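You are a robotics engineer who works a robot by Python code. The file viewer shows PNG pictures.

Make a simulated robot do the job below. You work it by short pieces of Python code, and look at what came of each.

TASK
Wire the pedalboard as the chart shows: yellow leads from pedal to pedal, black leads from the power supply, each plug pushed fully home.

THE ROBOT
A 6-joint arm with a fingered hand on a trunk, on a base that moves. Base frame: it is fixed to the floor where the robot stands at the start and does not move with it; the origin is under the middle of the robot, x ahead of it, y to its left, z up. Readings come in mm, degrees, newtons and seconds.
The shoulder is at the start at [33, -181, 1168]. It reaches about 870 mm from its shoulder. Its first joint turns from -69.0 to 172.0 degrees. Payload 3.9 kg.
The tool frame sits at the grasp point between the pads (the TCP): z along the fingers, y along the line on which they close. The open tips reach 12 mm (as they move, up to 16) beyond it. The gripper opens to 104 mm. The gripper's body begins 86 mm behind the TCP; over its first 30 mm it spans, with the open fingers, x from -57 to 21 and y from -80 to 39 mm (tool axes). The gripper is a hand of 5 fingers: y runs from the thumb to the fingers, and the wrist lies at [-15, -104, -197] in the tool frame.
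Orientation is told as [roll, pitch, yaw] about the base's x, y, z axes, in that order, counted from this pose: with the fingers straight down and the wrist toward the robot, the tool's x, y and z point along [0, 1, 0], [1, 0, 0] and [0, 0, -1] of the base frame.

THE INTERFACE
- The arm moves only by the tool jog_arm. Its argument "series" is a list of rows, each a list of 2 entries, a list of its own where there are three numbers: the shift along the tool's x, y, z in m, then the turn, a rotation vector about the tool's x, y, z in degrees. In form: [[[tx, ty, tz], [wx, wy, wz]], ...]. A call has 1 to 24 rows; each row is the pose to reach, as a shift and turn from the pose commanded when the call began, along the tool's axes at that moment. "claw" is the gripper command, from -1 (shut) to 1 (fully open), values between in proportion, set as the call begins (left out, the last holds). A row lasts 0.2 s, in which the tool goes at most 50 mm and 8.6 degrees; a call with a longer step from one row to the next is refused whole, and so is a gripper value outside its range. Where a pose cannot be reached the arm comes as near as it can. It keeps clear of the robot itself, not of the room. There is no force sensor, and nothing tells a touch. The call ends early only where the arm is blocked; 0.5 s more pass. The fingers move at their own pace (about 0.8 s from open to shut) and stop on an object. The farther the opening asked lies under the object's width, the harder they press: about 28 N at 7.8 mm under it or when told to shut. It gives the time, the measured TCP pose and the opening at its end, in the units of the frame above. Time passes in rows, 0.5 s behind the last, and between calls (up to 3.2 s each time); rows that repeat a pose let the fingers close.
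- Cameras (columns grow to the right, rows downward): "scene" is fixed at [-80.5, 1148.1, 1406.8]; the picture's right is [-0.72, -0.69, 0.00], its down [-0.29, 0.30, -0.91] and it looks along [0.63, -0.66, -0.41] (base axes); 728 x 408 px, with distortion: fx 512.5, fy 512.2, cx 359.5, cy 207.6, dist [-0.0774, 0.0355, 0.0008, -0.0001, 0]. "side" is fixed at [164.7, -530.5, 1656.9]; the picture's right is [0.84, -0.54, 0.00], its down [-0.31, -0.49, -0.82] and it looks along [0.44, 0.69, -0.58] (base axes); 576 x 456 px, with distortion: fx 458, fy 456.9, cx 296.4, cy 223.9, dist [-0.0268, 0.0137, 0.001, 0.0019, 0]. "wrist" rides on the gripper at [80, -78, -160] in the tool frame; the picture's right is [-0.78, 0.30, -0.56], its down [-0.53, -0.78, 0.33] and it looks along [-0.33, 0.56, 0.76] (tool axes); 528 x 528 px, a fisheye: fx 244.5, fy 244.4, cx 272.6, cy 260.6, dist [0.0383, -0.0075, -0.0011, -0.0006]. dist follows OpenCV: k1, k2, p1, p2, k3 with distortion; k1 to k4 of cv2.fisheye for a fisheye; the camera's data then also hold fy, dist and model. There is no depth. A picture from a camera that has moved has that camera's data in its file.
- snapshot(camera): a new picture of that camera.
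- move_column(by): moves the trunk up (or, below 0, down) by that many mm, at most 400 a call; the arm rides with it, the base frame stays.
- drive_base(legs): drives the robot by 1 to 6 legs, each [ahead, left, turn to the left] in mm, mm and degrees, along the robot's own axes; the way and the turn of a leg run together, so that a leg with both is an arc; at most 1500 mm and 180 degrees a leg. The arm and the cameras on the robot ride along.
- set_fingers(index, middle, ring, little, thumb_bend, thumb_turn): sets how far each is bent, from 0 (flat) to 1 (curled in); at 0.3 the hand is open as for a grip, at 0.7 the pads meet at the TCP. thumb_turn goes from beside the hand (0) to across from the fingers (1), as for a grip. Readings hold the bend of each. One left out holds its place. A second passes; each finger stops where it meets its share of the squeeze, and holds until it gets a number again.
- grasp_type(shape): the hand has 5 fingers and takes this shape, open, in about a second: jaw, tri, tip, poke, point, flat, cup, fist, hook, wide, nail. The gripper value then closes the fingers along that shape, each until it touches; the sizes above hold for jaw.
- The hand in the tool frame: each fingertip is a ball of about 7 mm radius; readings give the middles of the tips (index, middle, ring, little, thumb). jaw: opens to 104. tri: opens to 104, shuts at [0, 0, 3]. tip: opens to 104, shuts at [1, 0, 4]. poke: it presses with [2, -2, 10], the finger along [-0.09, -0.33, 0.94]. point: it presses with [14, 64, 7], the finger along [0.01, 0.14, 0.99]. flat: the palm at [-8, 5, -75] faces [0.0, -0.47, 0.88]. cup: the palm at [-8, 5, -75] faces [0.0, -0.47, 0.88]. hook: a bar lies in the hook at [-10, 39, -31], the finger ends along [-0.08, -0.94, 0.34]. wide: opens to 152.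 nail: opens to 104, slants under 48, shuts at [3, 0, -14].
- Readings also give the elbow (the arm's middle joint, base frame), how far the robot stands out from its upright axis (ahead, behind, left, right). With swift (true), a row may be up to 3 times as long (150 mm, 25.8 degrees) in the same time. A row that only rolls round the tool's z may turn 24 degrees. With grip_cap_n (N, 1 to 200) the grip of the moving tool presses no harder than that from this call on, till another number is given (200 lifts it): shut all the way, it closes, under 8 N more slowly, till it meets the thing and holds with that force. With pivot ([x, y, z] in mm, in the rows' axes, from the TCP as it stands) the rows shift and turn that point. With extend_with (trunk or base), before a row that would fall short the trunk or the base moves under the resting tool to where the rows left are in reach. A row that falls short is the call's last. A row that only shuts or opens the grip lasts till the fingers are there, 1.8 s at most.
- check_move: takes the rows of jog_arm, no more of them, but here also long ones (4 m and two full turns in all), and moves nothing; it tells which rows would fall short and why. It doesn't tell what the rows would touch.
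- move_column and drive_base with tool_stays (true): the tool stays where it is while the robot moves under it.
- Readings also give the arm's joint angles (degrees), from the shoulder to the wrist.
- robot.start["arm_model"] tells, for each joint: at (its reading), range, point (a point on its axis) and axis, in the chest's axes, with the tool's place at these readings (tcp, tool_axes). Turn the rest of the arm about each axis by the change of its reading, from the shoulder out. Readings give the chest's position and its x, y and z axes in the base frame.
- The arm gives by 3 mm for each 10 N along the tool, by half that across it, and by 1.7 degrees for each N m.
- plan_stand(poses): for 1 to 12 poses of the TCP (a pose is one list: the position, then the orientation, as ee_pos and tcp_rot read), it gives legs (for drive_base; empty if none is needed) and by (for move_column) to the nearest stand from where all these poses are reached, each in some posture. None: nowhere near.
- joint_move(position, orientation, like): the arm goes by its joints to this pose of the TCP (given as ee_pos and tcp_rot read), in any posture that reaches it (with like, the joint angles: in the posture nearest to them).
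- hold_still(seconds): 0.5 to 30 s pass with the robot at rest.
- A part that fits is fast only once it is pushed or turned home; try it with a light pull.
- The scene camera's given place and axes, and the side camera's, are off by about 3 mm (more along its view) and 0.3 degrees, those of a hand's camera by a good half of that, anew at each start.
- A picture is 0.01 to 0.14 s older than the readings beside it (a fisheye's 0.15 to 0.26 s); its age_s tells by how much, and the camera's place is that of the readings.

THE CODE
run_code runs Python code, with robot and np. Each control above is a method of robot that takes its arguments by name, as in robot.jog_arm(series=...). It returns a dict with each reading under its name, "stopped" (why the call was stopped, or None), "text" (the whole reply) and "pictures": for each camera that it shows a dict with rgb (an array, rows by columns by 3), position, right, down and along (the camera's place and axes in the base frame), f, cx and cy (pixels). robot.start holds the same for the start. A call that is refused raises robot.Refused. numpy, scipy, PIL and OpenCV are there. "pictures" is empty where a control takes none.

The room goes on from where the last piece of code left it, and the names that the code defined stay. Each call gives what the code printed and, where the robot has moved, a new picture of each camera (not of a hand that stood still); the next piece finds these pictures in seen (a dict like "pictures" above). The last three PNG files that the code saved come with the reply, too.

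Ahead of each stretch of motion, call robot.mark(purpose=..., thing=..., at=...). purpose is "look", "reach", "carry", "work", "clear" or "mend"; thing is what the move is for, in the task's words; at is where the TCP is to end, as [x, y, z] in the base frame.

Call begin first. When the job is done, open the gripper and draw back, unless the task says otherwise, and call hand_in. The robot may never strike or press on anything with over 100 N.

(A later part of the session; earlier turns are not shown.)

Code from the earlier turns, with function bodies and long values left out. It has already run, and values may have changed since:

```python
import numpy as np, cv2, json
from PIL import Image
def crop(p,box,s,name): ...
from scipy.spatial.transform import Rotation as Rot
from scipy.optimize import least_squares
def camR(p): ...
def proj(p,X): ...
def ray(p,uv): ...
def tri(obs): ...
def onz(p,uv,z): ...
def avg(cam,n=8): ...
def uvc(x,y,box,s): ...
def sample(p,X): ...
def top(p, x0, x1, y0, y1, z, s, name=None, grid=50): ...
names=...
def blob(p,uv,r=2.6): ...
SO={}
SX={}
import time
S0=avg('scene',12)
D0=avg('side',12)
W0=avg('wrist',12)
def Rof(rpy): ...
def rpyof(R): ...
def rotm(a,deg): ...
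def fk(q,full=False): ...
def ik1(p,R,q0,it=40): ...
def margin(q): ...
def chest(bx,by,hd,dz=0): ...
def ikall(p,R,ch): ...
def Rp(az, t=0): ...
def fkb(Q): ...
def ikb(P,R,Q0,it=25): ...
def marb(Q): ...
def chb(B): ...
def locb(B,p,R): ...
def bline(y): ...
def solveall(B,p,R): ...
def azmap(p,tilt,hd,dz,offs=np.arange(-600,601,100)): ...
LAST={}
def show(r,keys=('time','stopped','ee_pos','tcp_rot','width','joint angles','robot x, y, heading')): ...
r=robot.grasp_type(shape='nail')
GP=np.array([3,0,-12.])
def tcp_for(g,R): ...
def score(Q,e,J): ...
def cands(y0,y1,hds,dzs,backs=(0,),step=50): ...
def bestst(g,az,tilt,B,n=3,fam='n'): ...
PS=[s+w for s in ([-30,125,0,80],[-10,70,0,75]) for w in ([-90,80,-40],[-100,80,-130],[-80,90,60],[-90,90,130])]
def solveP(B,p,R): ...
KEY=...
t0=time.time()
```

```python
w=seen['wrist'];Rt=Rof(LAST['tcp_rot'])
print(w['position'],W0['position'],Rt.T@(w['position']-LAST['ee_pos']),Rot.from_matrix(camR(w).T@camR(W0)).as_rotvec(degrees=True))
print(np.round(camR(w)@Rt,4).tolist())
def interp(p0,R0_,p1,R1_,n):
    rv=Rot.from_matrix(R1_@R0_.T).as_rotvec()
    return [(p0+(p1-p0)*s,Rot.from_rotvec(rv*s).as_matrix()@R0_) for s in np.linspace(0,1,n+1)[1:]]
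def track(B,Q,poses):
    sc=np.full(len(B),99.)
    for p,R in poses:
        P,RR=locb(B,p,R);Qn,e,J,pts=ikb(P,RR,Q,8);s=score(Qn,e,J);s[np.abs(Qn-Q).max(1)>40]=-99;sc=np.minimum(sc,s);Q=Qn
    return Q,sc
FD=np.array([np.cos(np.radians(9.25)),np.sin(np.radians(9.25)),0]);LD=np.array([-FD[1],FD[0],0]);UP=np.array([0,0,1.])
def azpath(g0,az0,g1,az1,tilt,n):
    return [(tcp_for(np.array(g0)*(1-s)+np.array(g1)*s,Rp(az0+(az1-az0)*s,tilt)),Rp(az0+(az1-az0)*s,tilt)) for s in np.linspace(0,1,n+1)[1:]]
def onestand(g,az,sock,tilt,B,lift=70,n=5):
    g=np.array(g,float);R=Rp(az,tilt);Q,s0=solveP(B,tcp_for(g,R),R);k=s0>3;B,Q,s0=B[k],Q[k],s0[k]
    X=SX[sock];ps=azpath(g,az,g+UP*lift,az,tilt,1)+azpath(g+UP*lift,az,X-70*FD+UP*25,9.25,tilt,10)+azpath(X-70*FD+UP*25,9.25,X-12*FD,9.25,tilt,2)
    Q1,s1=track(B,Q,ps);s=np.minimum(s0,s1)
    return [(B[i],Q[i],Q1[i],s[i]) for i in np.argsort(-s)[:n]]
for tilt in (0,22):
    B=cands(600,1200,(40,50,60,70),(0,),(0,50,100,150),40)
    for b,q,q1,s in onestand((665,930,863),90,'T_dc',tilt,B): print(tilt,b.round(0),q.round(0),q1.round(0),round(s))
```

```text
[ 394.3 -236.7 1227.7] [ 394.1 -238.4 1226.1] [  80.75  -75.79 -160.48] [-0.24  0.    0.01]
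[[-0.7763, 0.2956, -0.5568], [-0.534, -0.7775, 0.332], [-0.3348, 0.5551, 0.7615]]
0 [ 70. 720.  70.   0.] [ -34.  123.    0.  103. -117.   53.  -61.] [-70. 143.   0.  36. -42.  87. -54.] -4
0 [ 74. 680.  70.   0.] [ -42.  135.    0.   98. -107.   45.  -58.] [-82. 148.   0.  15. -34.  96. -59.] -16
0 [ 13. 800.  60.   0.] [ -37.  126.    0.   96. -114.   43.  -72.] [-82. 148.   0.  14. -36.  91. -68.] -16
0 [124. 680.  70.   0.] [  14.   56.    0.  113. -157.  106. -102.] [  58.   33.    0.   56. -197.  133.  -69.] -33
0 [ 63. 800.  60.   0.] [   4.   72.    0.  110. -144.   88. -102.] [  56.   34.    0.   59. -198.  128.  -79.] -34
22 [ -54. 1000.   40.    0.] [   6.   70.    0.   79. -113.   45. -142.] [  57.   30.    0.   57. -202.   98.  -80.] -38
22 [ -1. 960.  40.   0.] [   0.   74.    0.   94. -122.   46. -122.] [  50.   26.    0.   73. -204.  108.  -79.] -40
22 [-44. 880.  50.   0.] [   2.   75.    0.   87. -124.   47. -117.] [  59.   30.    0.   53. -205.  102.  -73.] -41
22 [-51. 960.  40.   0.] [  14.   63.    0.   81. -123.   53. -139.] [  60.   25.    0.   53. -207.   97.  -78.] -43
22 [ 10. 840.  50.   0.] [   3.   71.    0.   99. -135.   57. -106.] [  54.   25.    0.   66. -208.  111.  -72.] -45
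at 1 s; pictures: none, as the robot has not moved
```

```python
NS=[[10,40,0,80,0,-75,100],[0,30,0,95,20,-60,40],[0,35,0,100,60,-80,-40],[-20,65,0,85,90,-90,-125],[40,10,0,55,-30,-85,110]]
def solveN(B,p,R):
    n=len(B);Bs=np.repeat(B,len(NS),0);Q0=np.tile(np.array(NS,float),(n,1))
    P,RR=locb(Bs,p,R);Q,e,J,pts=ikb(P,RR,Q0,25);Q=(Q+180)%360-180
    sc=score(Q,e,J);sc[Q[:,5]>0]=-99;sc[Q[:,1]>82]=-99
    sc=sc.reshape(n,-1);i=sc.argmax(1);return Q.reshape(n,-1,7)[np.arange(n),i],sc.max(1)
def onestand(g,az,sock,tilt,B,lift=70,n=5,pen=0):
    g=np.array(g,float);R=Rp(az,tilt);Q,s0=solveN(B,tcp_for(g,R),R);k=s0>3;B,Q,s0=B[k],Q[k],s0[k]
    X=SX[sock];ps=azpath(g,az,g+UP*lift,az,tilt,1)+azpath(g+UP*lift,az,X-70*FD+UP*25,9.25,tilt,14)+azpath(X-70*FD+UP*25,9.25,X-12*FD,9.25,tilt,2)
    Q1,s1=track(B,Q,ps);s=np.minimum(s0,s1)
    return [(B[i],Q[i],Q1[i],s[i]) for i in np.argsort(-(s-pen*B[:,1]))[:n]]
for tilt in (0,22):
  for g,sk in (((705,930,863),'S2'),((665,930,863),'T_dc')):
    for hd in (30,45,60):
        B=cands(500,1300,(hd,),(170,),(0,50),40)
        for b,q,q1,s in onestand(g,90,sk,tilt,B,n=2,pen=.03): print(tilt,sk,b.round(0),q.round(0),q1.round(0),round(s))
```

```text
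0 S2 [ 97. 980.  30. 170.] [ 11.  12.   0.  91.  -8. -65.  33.] [ 39.  31.   0.  41. -12. -81.  94.] 19
0 S2 [  94. 1020.   30.  170.] [  8.  18.   0.  93.  -2. -64.  35.] [ 41.  34.   0.  35. -11. -76.  92.] 19
0 S2 [ 54. 900.  45. 170.] [ 10.  22.   0.  87.  -5. -66.  49.] [ 34.  40.   0.  40.  -2. -84. 101.] 16
0 S2 [ 51. 940.  45. 170.] [  5.  28.   0.  89.   0. -64.  51.] [ 34.  43.   0.  36.   0. -79.  99.] 16
0 S2 [ 65. 780.  60. 170.] [  8.  26.   0.  87.  -7. -72.  64.] [ 12.  50.   0.  61.  19. -97. 120.] 14
0 S2 [ 69. 740.  60. 170.] [ 15.  20.   0.  81. -12. -72.  62.] [ 18.  45.   0.  59.  12. -99. 119.] 7
0 T_dc [  26. 1220.   30.  170.] [ -7.  50.   0.  85.  28. -43.  38.] [ 50.  23.   0.  29. -21. -79.  98.] 17
0 T_dc [  37. 1100.   30.  170.] [  3.  32.   0.  91.  10. -58.  37.] [ 54.  12.   0.  26. -28. -84. 106.] 13
0 T_dc [ 54. 900.  45. 170.] [  5.  20.   0.  95.  -8. -69.  51.] [ 62.  10.   0.  12. -27. -88. 122.] 5
0 T_dc [112. 820.  45. 170.] [  8.   3.   0.  95. -24. -72.  48.] [ 60.   1.   0.  18. -29. -95. 128.] 2
0 T_dc [119. 740.  60. 170.] [  6.  11.   0.  95. -21. -78.  63.] [ 60.  10.   0.  16. -21. -97. 133.] -3
0 T_dc [ 62. 820.  60. 170.] [ -3.  29.   0.  98.  -6. -73.  69.] [ 54.  19.   0.  24. -18. -96. 125.] -1
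22 S2 [ 54. 900.  30. 170.] [ 19.  11.   0.  81.   9. -53.  36.] [ 35.  24.   0.  49. -21. -70. 113.] 32
22 S2 [ 51. 940.  30. 170.] [ 16.  17.   0.  83.  15. -52.  36.] [ 34.  28.   0.  48. -17. -67. 112.] 33
22 S2 [ 58. 860.  45. 170.] [  6.  25.   0.  89.   9. -50.  58.] [ 14.  40.   0.  67.  -3. -80. 126.] 26
22 S2 [ 79. 620.  45. 170.] [ 35.  -3.   0.  55. -22. -46.  63.] [ 39.  12.   0.  47. -32. -85. 129.] 18
22 S2 [ 90. 500.  60. 170.] [ 43.   4.   0.  39. -27. -43.  81.] [ 41.  18.   0.  43. -27. -90. 138.] 11
22 S2 [ 86. 540.  60. 170.] [ 35.   6.   0.  53. -21. -48.  76.] [ 34.  22.   0.  52. -22. -93. 136.] 9
22 T_dc [  44. 1020.   30.  170.] [  3.  29.   0.  93.  25. -48.  40.] [ 40.   4.   0.  48. -39. -80. 122.] 25
22 T_dc [  40. 1060.   30.  170.] [ -0.  36.   0.  92.  31. -44.  41.] [ 37.   8.   0.  53. -36. -79. 119.] 25
22 T_dc [ 62. 820.  45. 170.] [  5.  16.   0.  94.   0. -54.  58.] [ 52.   2.   0.  27. -41. -83. 141.] 18
22 T_dc [ 58. 860.  45. 170.] [ -0.  23.   0.  96.   5. -52.  61.] [ 45.   5.   0.  40. -38. -86. 135.] 17
22 T_dc [ 69. 740.  60. 170.] [ -1.  25.   0.  95.  -4. -55.  79.] [ 52.  11.   0.  26. -33. -87. 146.] 12
22 T_dc [122. 700.  60. 170.] [  1.  13.   0.  98. -14. -59.  76.] [ 50.   4.   0.  31. -36. -93. 148.] 9
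at 1 s; pictures: none, as the robot has not moved
```

```python
def base_now(): return np.array(LAST['robot x, y, heading'],float)
def drive_to(x,y,h=None,turn_first=False):
    b=base_now();d=np.array([x-b[0],y-b[1]]);legs=[]
    def loc(d,hd):
        a=np.radians(hd);return [float(d[0]*np.cos(a)+d[1]*np.sin(a)),float(-d[0]*np.sin(a)+d[1]*np.cos(a))]
    turn=0 if h is None or abs(h-b[2])<2 else float(h-b[2])
    if turn and turn_first: legs=[[0,0,turn],loc(d,h)+[0]]
    else:
        if np.hypot(*d)>5: legs.append(loc(d,b[2])+[0])
        if turn: legs.append([0,0,turn])
    r=robot.drive_base(legs=legs);show(r);return r
robot.mark(purpose='reach',thing='black lead plug',at=[623,980,1238])
r=robot.move_column(by=170);print(r['text']);show(r)
r=drive_to(65,870,45);print(r['text'])
```

```text
time: 3.5
ee_pos: [473.2, -317.5, 1235.1]
tcp_rot: [0.0, -0.5, 0.7]
width: 104.1
shape: nail
bend: [0.3, 0.93, 0.95, 0.96, 0.3, 0.97]
fingertips: [[0.1, 58.9, 1.8], [-8.4, -4.2, -47.5], [-25.2, -7.0, -55.2], [-35.8, -8.9, -60.7], [0.7, -60.3, 1.9]]
joint angles: [-19.4, 142.0, 0.0, 121.3, 81.7, -20.2, 65.3]
elbow: [124.2, -382.6, 1579.7]
trunk travel left (down, up): [-445.0, 12.0]
robot x, y, heading: [-1.1, 0.4, 0.3]
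stands out: [541.0, 289.0, 284.0, 466.0]
chest position: [-55.9, -4.1, 1345.7]
chest axes: [[0.9998, 0.0, 0.0183], [0.0, 1.0, 0.0034], [-0.0183, -0.0034, 0.9998]]
{'time': 3.5, 'stopped': None, 'ee_pos': [473.2, -317.5, 1235.1], 'tcp_rot': [0.0, -0.5, 0.7], 'width': 104.1, 'joint angles': [-19.4, 142.0, 0.0, 121.3, 81.7, -20.2, 65.3], 'robot x, y, heading': [-1.1, 0.4, 0.3]}
{'time': 10.1, 'stopped': None, 'ee_pos': [633.1, 968.0, 1235.4], 'tcp_rot': [-0.1, -0.1, 45.3], 'width': 104.1, 'joint angles': [-14.0, 136.2, 0.0, 126.0, 78.2, -26.2, 65.8], 'robot x, y, heading': [68.5, 853.9, 44.5]}
time: 10.1
ee_pos: [633.1, 968.0, 1235.4]
tcp_rot: [-0.1, -0.1, 45.3]
width: 104.1
shape: nail
bend: [0.3, 0.93, 0.95, 0.96, 0.3, 0.97]
fingertips: [[0.1, 58.9, 1.8], [-8.4, -4.2, -47.5], [-25.2, -7.0, -55.2], [-35.8, -8.9, -60.7], [0.7, -60.3, 1.9]]
joint angles: [-14.0, 136.2, 0.0, 126.0, 78.2, -26.2, 65.8]
elbow: [429.9, 636.0, 1567.2]
trunk travel left (down, up): [-445.0, 12.0]
robot x, y, heading: [68.5, 853.9, 44.5]
stands out: [544.0, 299.0, 292.0, 494.0]
chest position: [54.1, 834.6, 1347.5]
chest axes: [[0.7105, 0.7037, -0.0018], [-0.7037, 0.7105, 0.0031], [0.0034, -0.0009, 1.0]]
at 10 s; pictures: scene, wrist, side
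```

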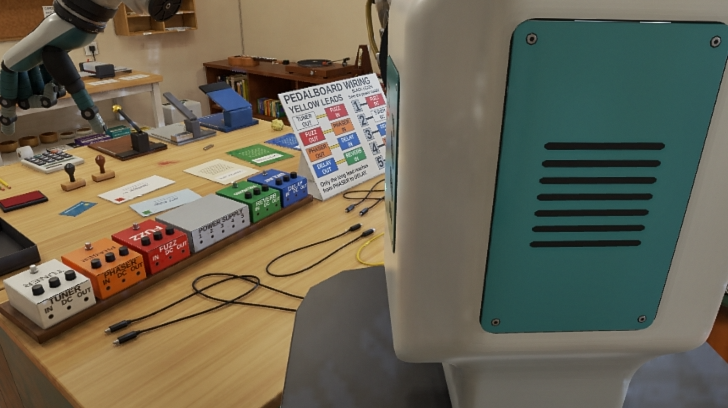

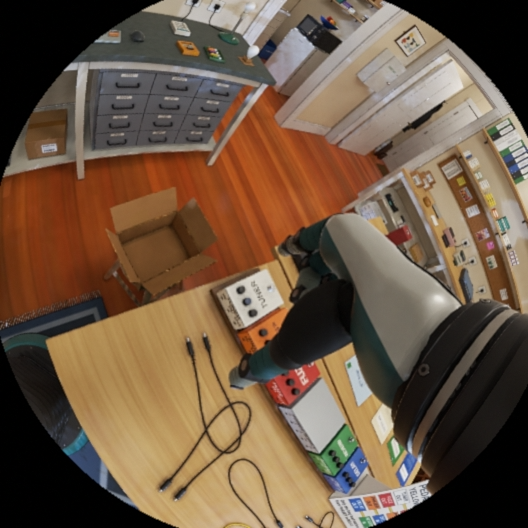

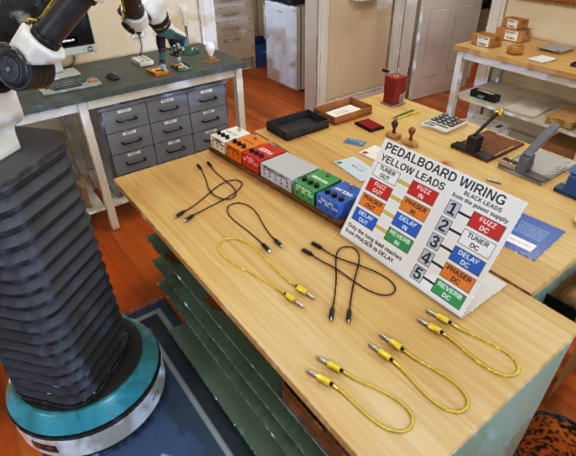

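```python
CH0=np.array([-24,-3.7,1177.5]);CR0=np.eye(3)
W1=avg('wrist',10);D1=avg('side',10);S1_=avg('scene',10)
top(W1,470,900,560,1060,861,2.5,'a.png')
crop(W1,(150,260,330,510),5,'b.png')
def chest_now():
    R=np.array(LAST['chest axes']).T;u,_,v=np.linalg.svd(R);return np.array(LAST['chest position']),u@v
def pose_now(): return np.array(LAST['ee_pos'],float),Rof(LAST['tcp_rot'])
cp,cR=chest_now();q=np.array(LAST['joint angles']);p,R=fk(q);print(cp+cR@p,rpyof(cR@R))
for tilt in (0,22):
    R=Rp(90,tilt);p=tcp_for((690,930,1010),R)
    qq,e=ik1(cR.T@(p-cp),cR.T@R,[6,25,0,89,9,-50,58]);print(tilt,qq,e,p,rpyof(R))
    for s in np.linspace(0,1,7):
        pp,RR,pts,_=fk(q+(qq-q)*s,True);print('   ',(cp+cR@pp).round(0),rpyof(cR@RR).round(0),(cp+cR@pts[3]).round(0))
```

```text
[ 644.46  983.49 1226.44] [-0.24  1.   45.27]
0 [ 14.34  18.42   0.   106.99  -7.2  -93.31  42.64] 0.001439104376523315 [690. 927. 998.] [ 0.  0. -0.]
    [ 644.  983. 1226.] [-0.  1. 45.] [ 449.  653. 1568.]
    [ 702.  946. 1231.] [-2. -7. 42.] [ 471.  581. 1486.]
    [ 749.  907. 1214.] [ -3. -14.  36.] [ 478.  542. 1382.]
    [ 778.  876. 1174.] [ -2. -17.  26.] [ 470.  543. 1272.]
    [ 780.  864. 1115.] [ -1. -15.  16.] [ 449.  582. 1171.]
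    [ 751.  880. 1050.] [  0. -10.   7.] [ 415.  655. 1092.]
    [690. 927. 998.] [-0.  0. -0.] [ 368.  748. 1047.]
22 [  0.51  35.04   0.   114.78  15.02 -73.47  66.33] 0.007247662680411009 [690.   931.71 997.75] [22.  0. -0.]
    [ 644.  983. 1226.] [-0.  1. 45.] [ 449.  653. 1568.]
    [ 679.  959. 1215.] [ 3. -4. 41.] [ 472.  593. 1497.]
    [ 708.  935. 1191.] [ 7. -8. 35.] [ 480.  552. 1411.]
    [ 727.  917. 1153.] [ 11. -10.  26.] [ 474.  536. 1316.]
    [ 732.  907. 1105.] [15. -9. 17.] [ 453.  546. 1223.]
    [ 720.  912. 1051.] [19. -6.  8.] [ 420.  580. 1140.]
    [690. 932. 998.] [22. -0. -0.] [ 376.  636. 1074.]
at 10 s; pictures: a.png, b.png
```

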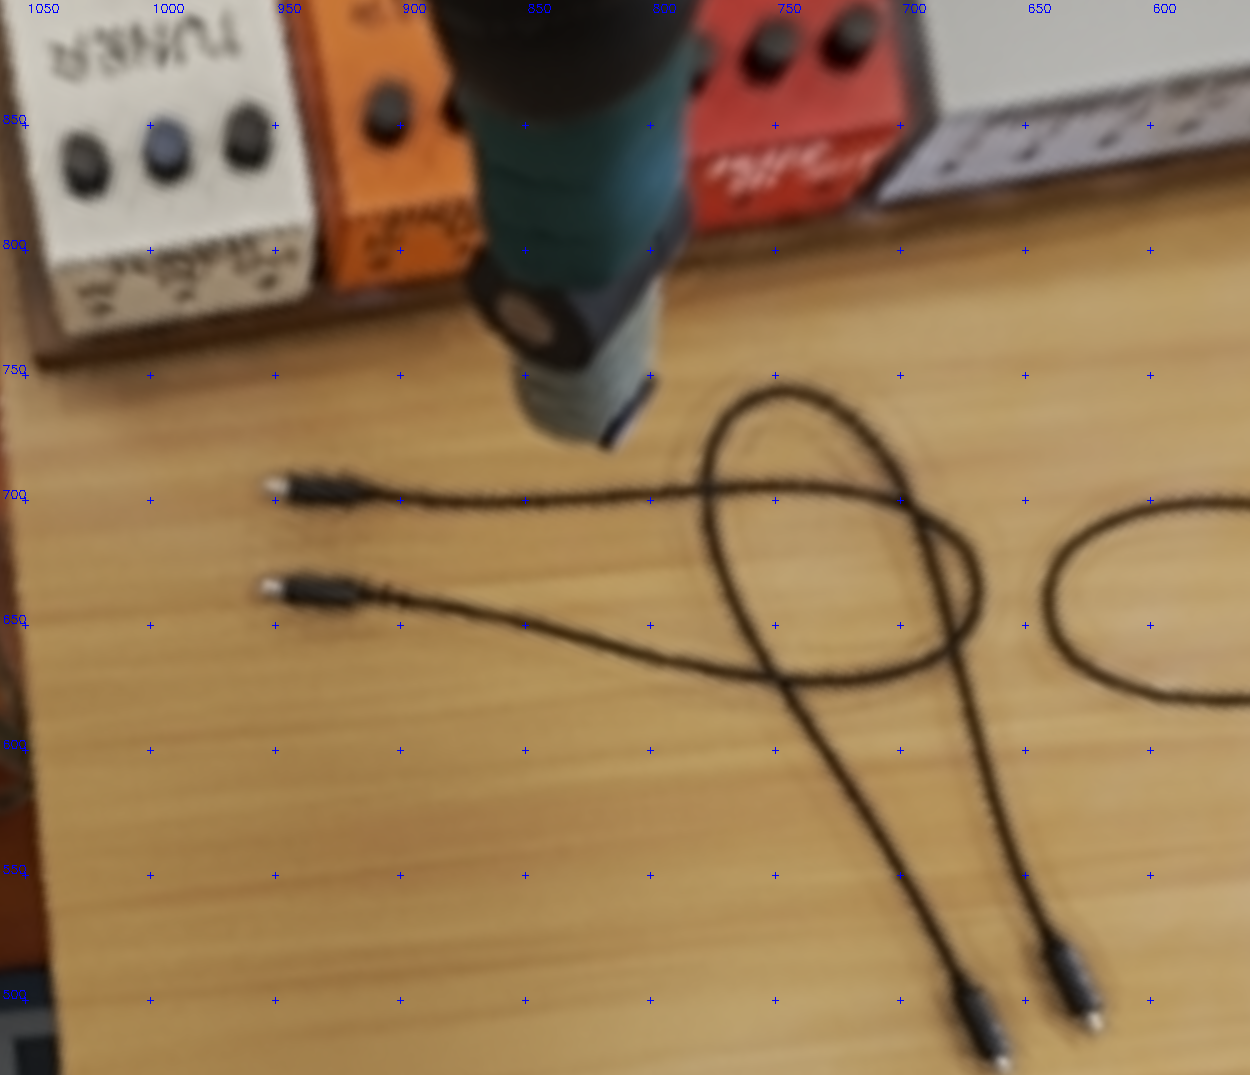

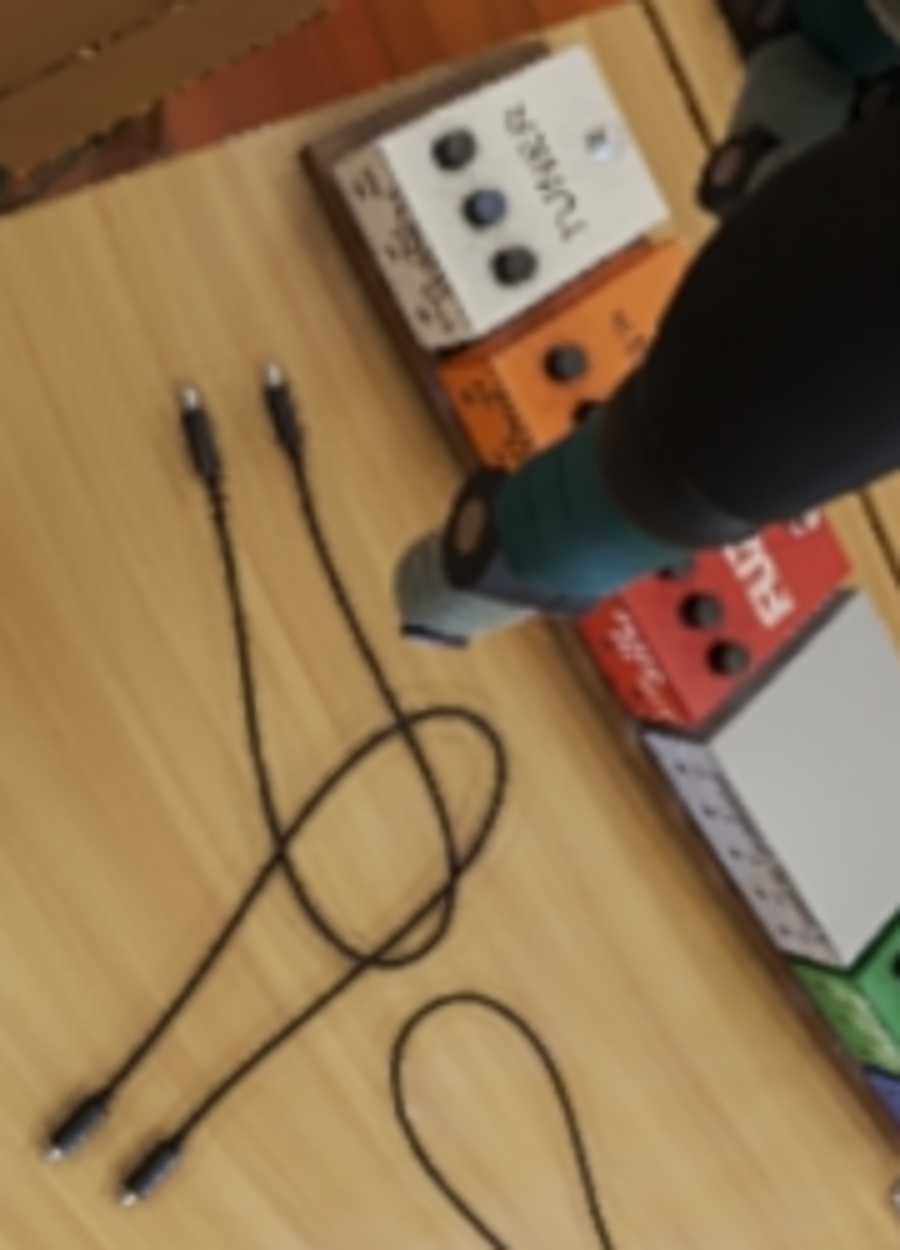

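```python
TILT=20
R=Rp(90,TILT);p=tcp_for((680,930,1000),R)
qq,e=ik1(cR.T@(p-cp),cR.T@R,[6,25,0,89,9,-50,58]);print(qq)
robot.mark(purpose='reach',thing='black lead plug',at=[float(v) for v in p])
r=robot.joint_move(position=[float(v) for v in p],orientation=[float(v) for v in rpyof(R)],like=[float(v) for v in qq]);print(r['text']);show(r)
```

```text
[  0.2   31.95   0.   115.14  11.76 -75.27  64.18]
time: 15.5
ee_pos: [679.4, 931.1, 988.6]
tcp_rot: [20.1, 0.1, 0.2]
width: 104.1
shape: nail
bend: [0.3, 0.93, 0.95, 0.96, 0.3, 0.97]
fingertips: [[0.1, 58.9, 1.8], [-8.4, -4.2, -47.5], [-25.2, -7.0, -55.2], [-35.8, -8.9, -60.7], [0.7, -60.3, 1.9]]
joint angles: [4.4, 27.7, 0.0, 110.6, 9.8, -76.0, 59.8]
elbow: [348.8, 666.9, 1054.5]
trunk travel left (down, up): [-445.0, 12.0]
robot x, y, heading: [68.5, 853.9, 44.5]
stands out: [539.0, 299.0, 292.0, 454.0]
chest position: [52.5, 833.9, 1348.0]
chest axes: [[0.7105, 0.7037, -0.001], [-0.7037, 0.7105, 0.0031], [0.0029, -0.0015, 1.0]]
{'time': 15.5, 'stopped': None, 'ee_pos': [679.4, 931.1, 988.6], 'tcp_rot': [20.1, 0.1, 0.2], 'width': 104.1, 'joint angles': [4.4, 27.7, 0.0, 110.6, 9.8, -76.0, 59.8], 'robot x, y, heading': [68.5, 853.9, 44.5]}
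at 16 s; pictures: scene, wrist, side
```

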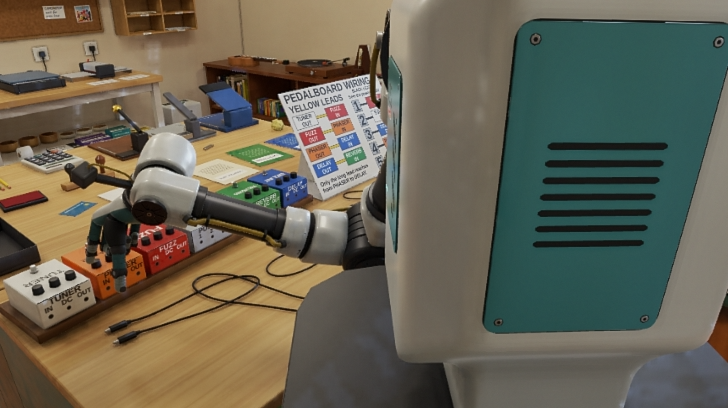

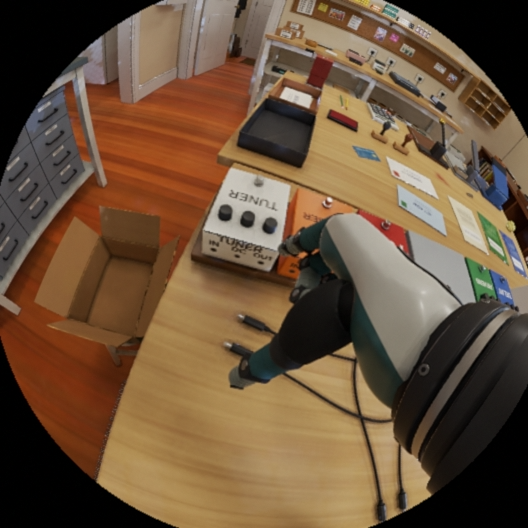

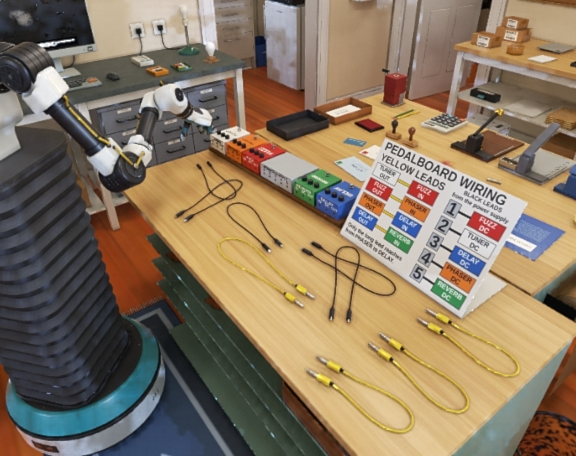

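```python
W2=avg('wrist',8)
cp,cR=chest_now();q=np.array(LAST['joint angles']);p,R=fk(q);pn,Rn=pose_now()
print('fk err base',cp+cR@p-pn,'chest',cR.T@(cp+cR@p-pn),'tool',Rn.T@(cp+cR@p-pn),Rot.from_matrix(cR@R@Rn.T).as_rotvec(degrees=True))
a=top(W2,640,730,890,970,862.5,8,None,grid=10);b=top(W1,640,730,890,970,862.5,8,None,grid=10)
Image.fromarray(np.hstack([a,b])).save('a.png')
crop(W2,(190,160,330,400),5,'b.png')
```

```text
fk err base [ 8.86 12.94 -9.69] chest [15.4   2.93 -9.68] tool [ 8.79  8.92 13.52] [-0.97  0.45 -0.  ]
at 16 s; pictures: a.png, b.png
```

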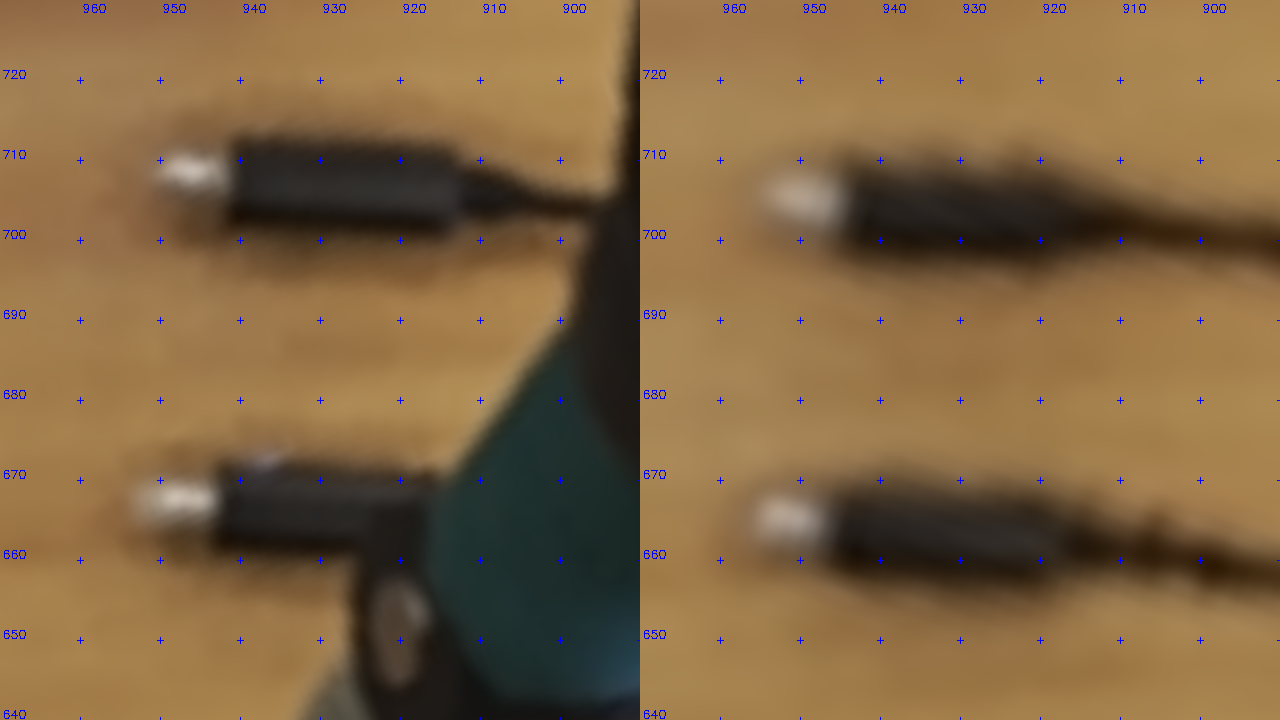

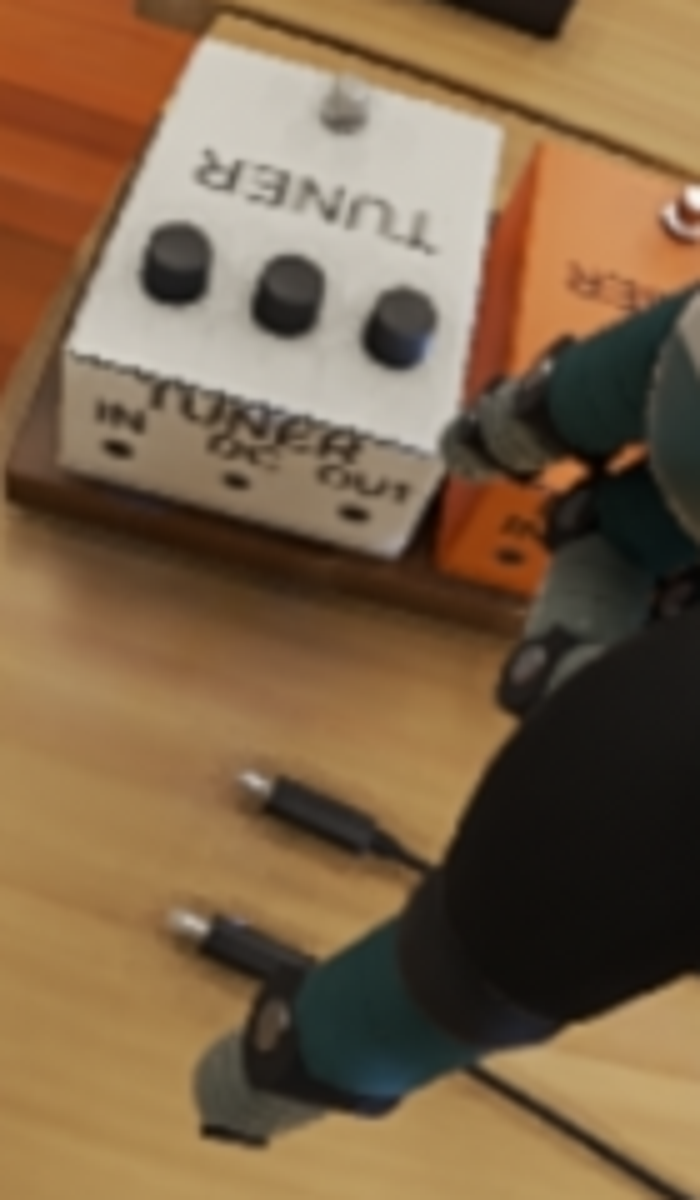

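```python
CMD=[tcp_for((680,930,1000),Rp(90,TILT)),Rp(90,TILT)]
LOG=[]
def claw_for(w): return float(np.clip(w/52-1,-1,1))
def rows_for(poses):
    p0,R0_=CMD
    return [[[float(v) for v in R0_.T@(p-p0)/1000],[float(v) for v in Rot.from_matrix(R0_.T@R).as_rotvec(degrees=True)]] for p,R in poses]
def predict(poses):
    cp,cR=chest_now();q=np.array(LAST['joint angles']);pn,Rn=pose_now();p,R=fk(q)
    dp=p-cR.T@(pn-cp);dR=R@(cR.T@Rn).T;sc=99;Q=q[None]
    for p,R in poses:
        Qn,e,J,pts=ikb((cR.T@(p-cp)+dp)[None],(dR@cR.T@R)[None],Q,12);s=score(Qn,e,J)[0]
        if np.abs(Qn-Q).max()>40: s=-98
        sc=min(sc,s);Q=Qn
    return Q[0].round(0),round(sc,1)
def jog(poses,w=None,quiet=False,**kw):
    assert len(poses)<=24,len(poses)
    if w is not None: kw['claw']=claw_for(w)
    r=robot.jog_arm(series=rows_for(poses),**kw)
    CMD[0],CMD[1]=poses[-1][0].copy(),poses[-1][1].copy()
    LAST.clear();LAST.update(r);pn,Rn=pose_now()
    err=pn-CMD[0];er=Rot.from_matrix(Rn@CMD[1].T).as_rotvec(degrees=True)
    LOG.append((r['time'],CMD[0].copy(),CMD[1].copy(),pn,Rn,r['width']))
    if not quiet: print('t',r['time'],'stopped',r['stopped'],'pos',pn,'err(F,L,U)',np.array([err@FD,err@LD,err[2]]),'rot',er,'w',r['width'],'q',r['joint angles'])
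    if r['stopped']: print(r['text']);CMD[0],CMD[1]=pn,Rn
    return r
def gp_now(): return CMD[0]+CMD[1]@GP
def path(way,step=35,rstep=7.5,ease=True,start=None):
    # smooth path of the pinch point through waypoints [(g,R),...]
    g0,Rs=(gp_now(),CMD[1]) if start is None else start
    G=[g0]+[np.array(g,float) for g,_ in way];RR=[Rs]+[R for _,R in way];dense=[(G[0],RR[0])]
    for i in range(len(way)): dense+=interp(G[i],RR[i],G[i+1],RR[i+1],60)
    P=np.array([d[0] for d in dense]);RS=Rot.from_matrix(np.array([d[1] for d in dense]))
    ds=np.maximum(np.linalg.norm(np.diff(P,axis=0),axis=1)/step,np.degrees((RS[1:]*RS[:-1].inv()).magnitude())/rstep)+1e-9
    s=np.r_[0,np.cumsum(ds)];n=max(1,int(np.ceil(s[-1])));
    if ease and s[-1]>1.5:
        n+=1;w_=np.ones(n);w_[0]=w_[-1]=.5;u=np.cumsum(w_)/w_.sum()*s[-1]
    else: u=np.linspace(0,s[-1],n+1)[1:]
    out=[];ix=np.interp(u,s,np.arange(len(s)))
    for f in ix:
        i=min(int(f),len(P)-2);a=f-i;R=(Rot.from_rotvec((RS[i+1]*RS[i].inv()).as_rotvec()*a)*RS[i]).as_matrix();g=P[i]*(1-a)+P[i+1]*a
        out.append((g-R@GP,R))
    return out
ps=path([((666.5,928,903),Rp(85,TILT))],step=22);print(len(ps),predict(ps))
robot.mark(purpose='reach',thing='black lead plug',at=[float(v) for v in ps[-1][0]])
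r=jog(ps,w=24);print(r['text'])
```

```text
6 (array([  0.,  18.,   0.,  98.,  -3., -62.,  63.]), np.float64(34.6))
t 17.2 stopped None pos [667.  929.8 891.2] err(F,L,U) [0.47 0.45 0.5 ] rot [-0.3   0.03  0.2 ] w 27.5 q [0.1, 18.4, 0.0, 99.0, -2.2, -62.4, 62.7]
time: 17.2
ee_pos: [667.0, 929.8, 891.2]
tcp_rot: [19.7, 0.0, -4.8]
width: 27.5
shape: nail
bend: [0.71, 0.93, 0.95, 0.96, 0.5, 1.0]
fingertips: [[1.8, 20.2, -14.4], [-8.4, -4.2, -47.5], [-25.2, -7.0, -55.2], [-35.8, -8.9, -60.7], [2.0, -22.5, -14.5]]
joint angles: [0.1, 18.4, 0.0, 99.0, -2.2, -62.4, 62.7]
elbow: [299.3, 682.5, 1029.8]
joints allow a turn about the tool's z of: [100.0, -190.0]
trunk travel left (down, up): [-445.0, 12.0]
robot x, y, heading: [68.5, 853.9, 44.5]
stands out: [511.0, 299.0, 292.0, 442.0]
chest position: [52.1, 834.1, 1348.0]
chest axes: [[0.7105, 0.7037, -0.0009], [-0.7037, 0.7105, 0.0028], [0.0026, -0.0013, 1.0]]
at 17 s; pictures: scene, wrist, side
```

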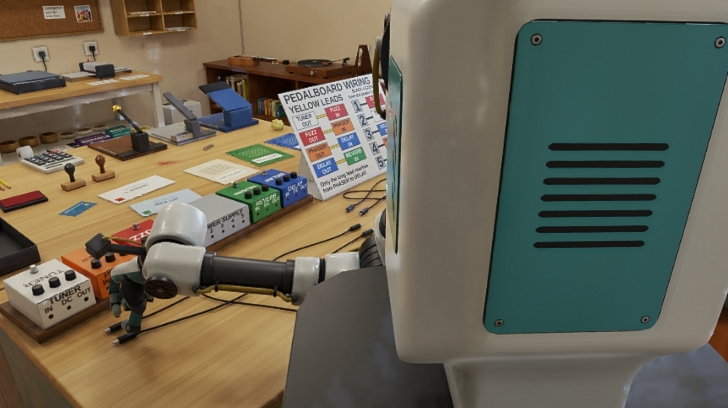

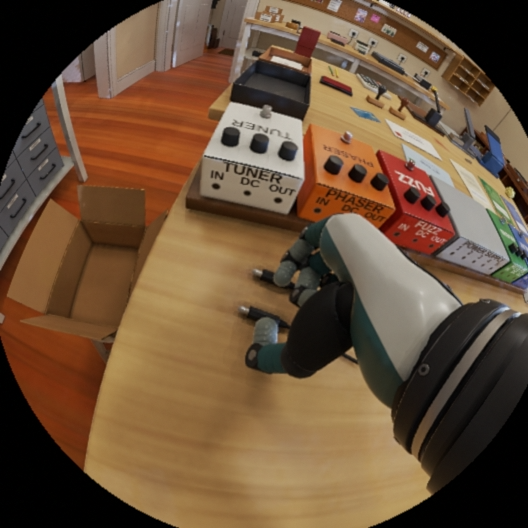

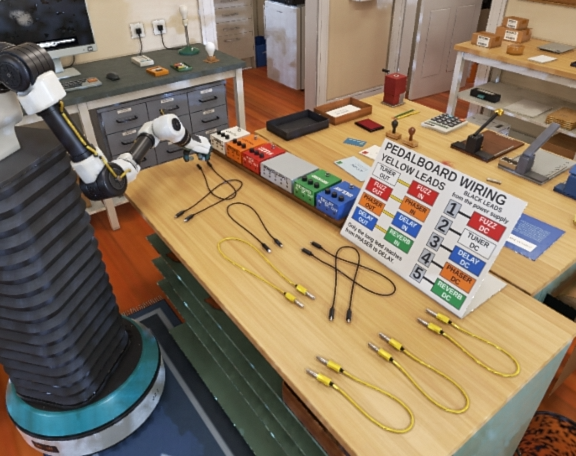

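```python
W3=avg('wrist',8);S3_=avg('scene',8)
def gam(p,g=.65): return np.clip((p['f32']/255)**g*255,0,255).astype(np.uint8)
def overlay(p,box,s,pts,name=None,g=.7,lines=()):
    im=np.array(Image.fromarray(gam(p,g)).crop(box).resize((int((box[2]-box[0])*s),int((box[3]-box[1])*s)),Image.BICUBIC))
    f=lambda X:(proj(p,X)-np.array(box[:2])+.5)*s-.5
    for X in pts:
        u=f(X)[0];cv2.drawMarker(im,(int(round(u[0])),int(round(u[1]))),(255,0,0),cv2.MARKER_CROSS,9,1)
    for L in lines:
        cv2.polylines(im,[np.round(f(L)*16).astype(np.int32)],False,(0,255,0),1,cv2.LINE_AA,4)
    if name: Image.fromarray(im).save(name)
    return im
pn,Rn=pose_now();tips=[pn+Rn@np.array(t) for t in LAST['fingertips']]
overlay(W3,(220,210,360,390),7,tips,'a.png')
overlay(S3_,(80,230,200,360),8,tips,'b.png')
overlay(W3,(180,100,528,290),4,list(SX.values()),'c.png',1)
```

```text
at 17 s; pictures: a.png, b.png, c.png
```

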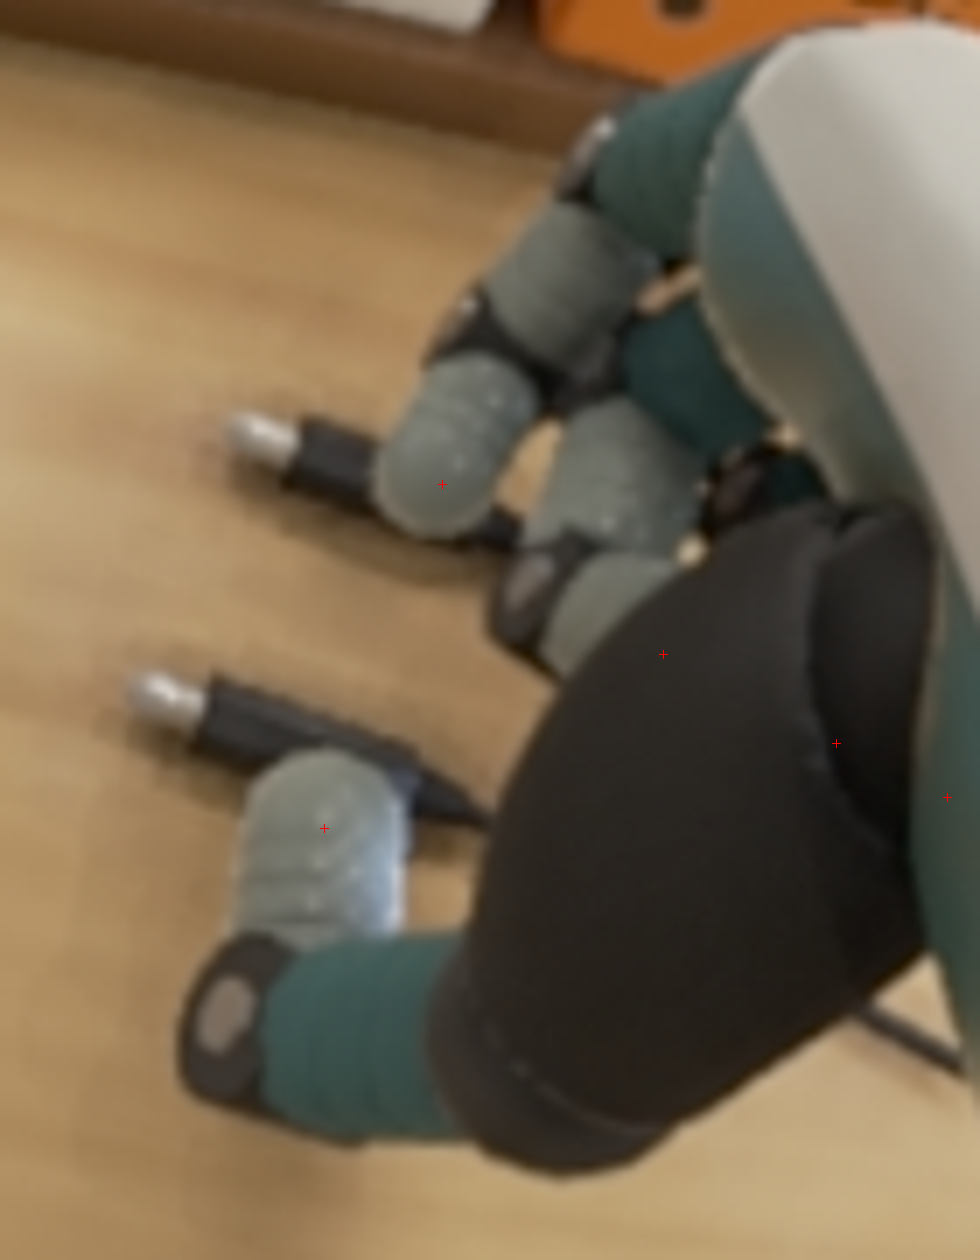

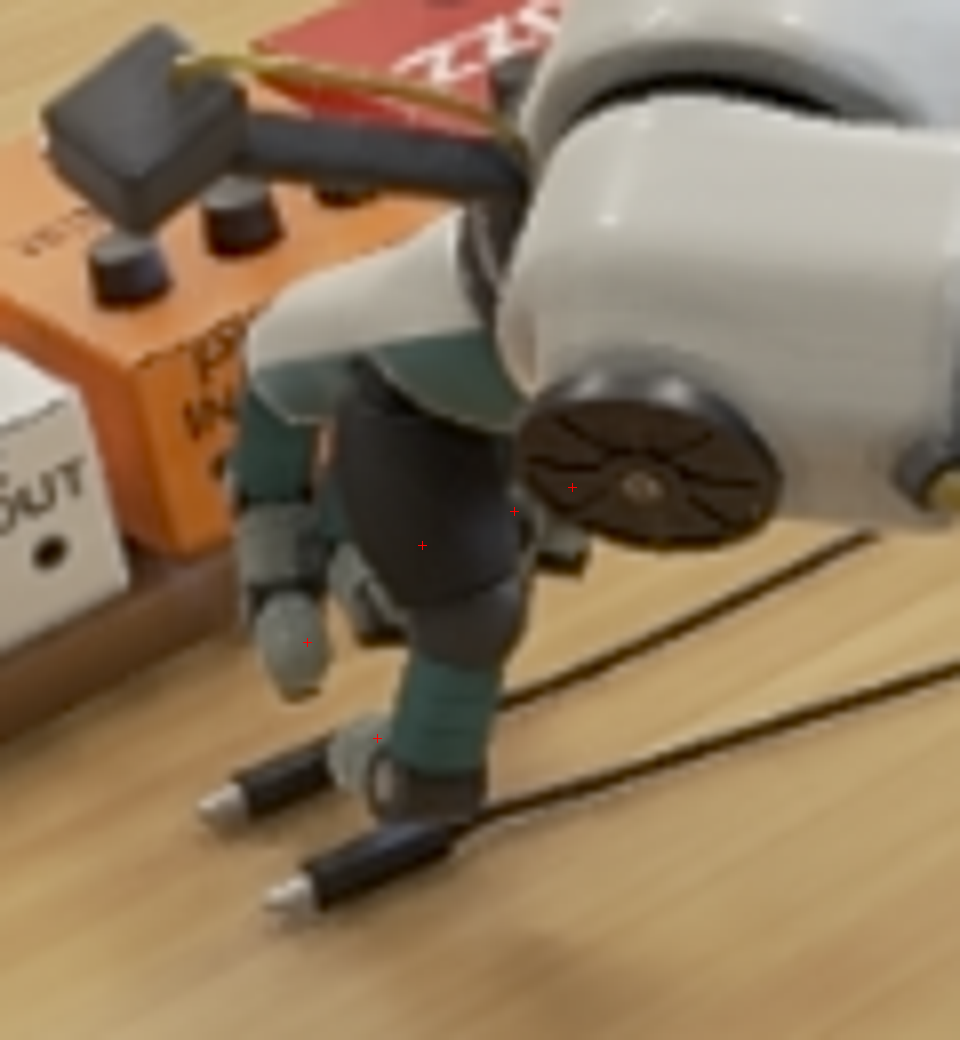

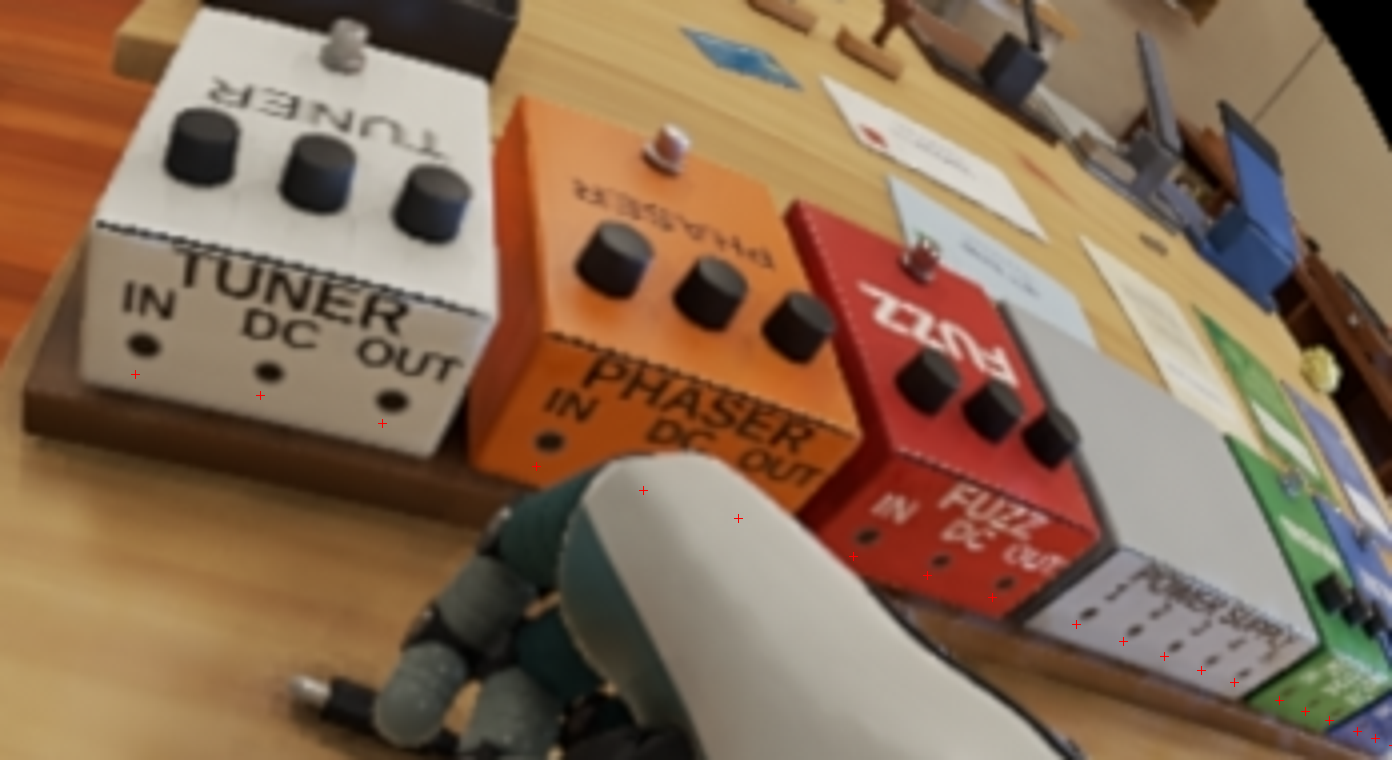

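```python
def blob2(p,uv,r=4.5,dark=True):
    g=p['f32'].max(2);uv=np.array(uv,float)
    for it in range(2):
        x0,y0=np.round(uv).astype(int);k=int(r)+1;xs,ys=np.meshgrid(np.arange(x0-k,x0+k+1),np.arange(y0-k,y0+k+1));v=g[ys,xs]
        m=np.hypot(xs-uv[0],ys-uv[1])<=r
        def f(a):
            dx=xs-a[2];dy=ys-a[3];qf=(a[4]*dx+a[5]*dy)**2+(a[6]*dy)**2
            return (a[0]-a[1]*np.exp(-qf**a[7])-v)[m]
        s=least_squares(f,[np.percentile(v[m],85),np.ptp(v[m]),uv[0],uv[1],1.5/r,0,1.5/r,1.2],loss='soft_l1',f_scale=4,bounds=([0,0,uv[0]-2,uv[1]-2,.05,-2,.05,.9],[400,600,uv[0]+2,uv[1]+2,3,2,3,2.5]))
        uv=s.x[2:4]
    return uv
OBS=[]  # (view, point, uv, sigma)
VIEWS={'S':S0,'D':D0,'W0':W0,'W1':W1,'W2':W2,'W3':W3}
for n in names:
    OBS+= [('S',n,SO[n][0],.15),('D',n,SO[n][1],.25)]
for n,uv,r in (('T_in',(143,345),5.5),('T_dc',(269,372),5),('T_out',(392,401),5.5),('P_in',(549,441),5),('F_in',(867,537),4.5),('F_dc',(940,561),3.5),('F_out',(1005,583),3.5),('S1',(1089,613),3),('S2',(1135,630),3),('S3',(1174,646),2.6),('S4',(1209,661),2.4),('S5',(1241,674),2.2)):
    OBS.append(('W3',n,blob2(W3,uvc(*uv,(180,100),4),r),.15))
for n,uv,r in (('T_in',(117,448),3.5),('T_dc',(236,481),3.2),('T_out',(354,513),3.5),('P_in',(510,555),3.2)):
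    OBS.append(('W2',n,blob2(W2,uvc(*uv,(190,160),5),r),.15))
def fromtop(p,x1,y1,s,z,uv): return proj(p,[x1-(uv[1]+.5)/s,y1-(uv[0]+.5)/s,z])[0]
for n,uv in (('T_in',(100,307)),('T_dc',(186,295)),('T_out',(267,281)),('P_in',(380,262)),('S1',(952,164)),('S2',(1030,152)),('S3',(1110,139)),('S4',(1188,126))):
    OBS.append(('W1',n,fromtop(W1,900,1060,2.5,861,uv),.4))
crop(S0,(90,275,345,355),6,'a.png');crop(D1,(160,150,420,400),5,'b.png');crop(W0,(30,90,230,240),7,'c.png')
```

```text
at 17 s; pictures: a.png, b.png, c.png
```

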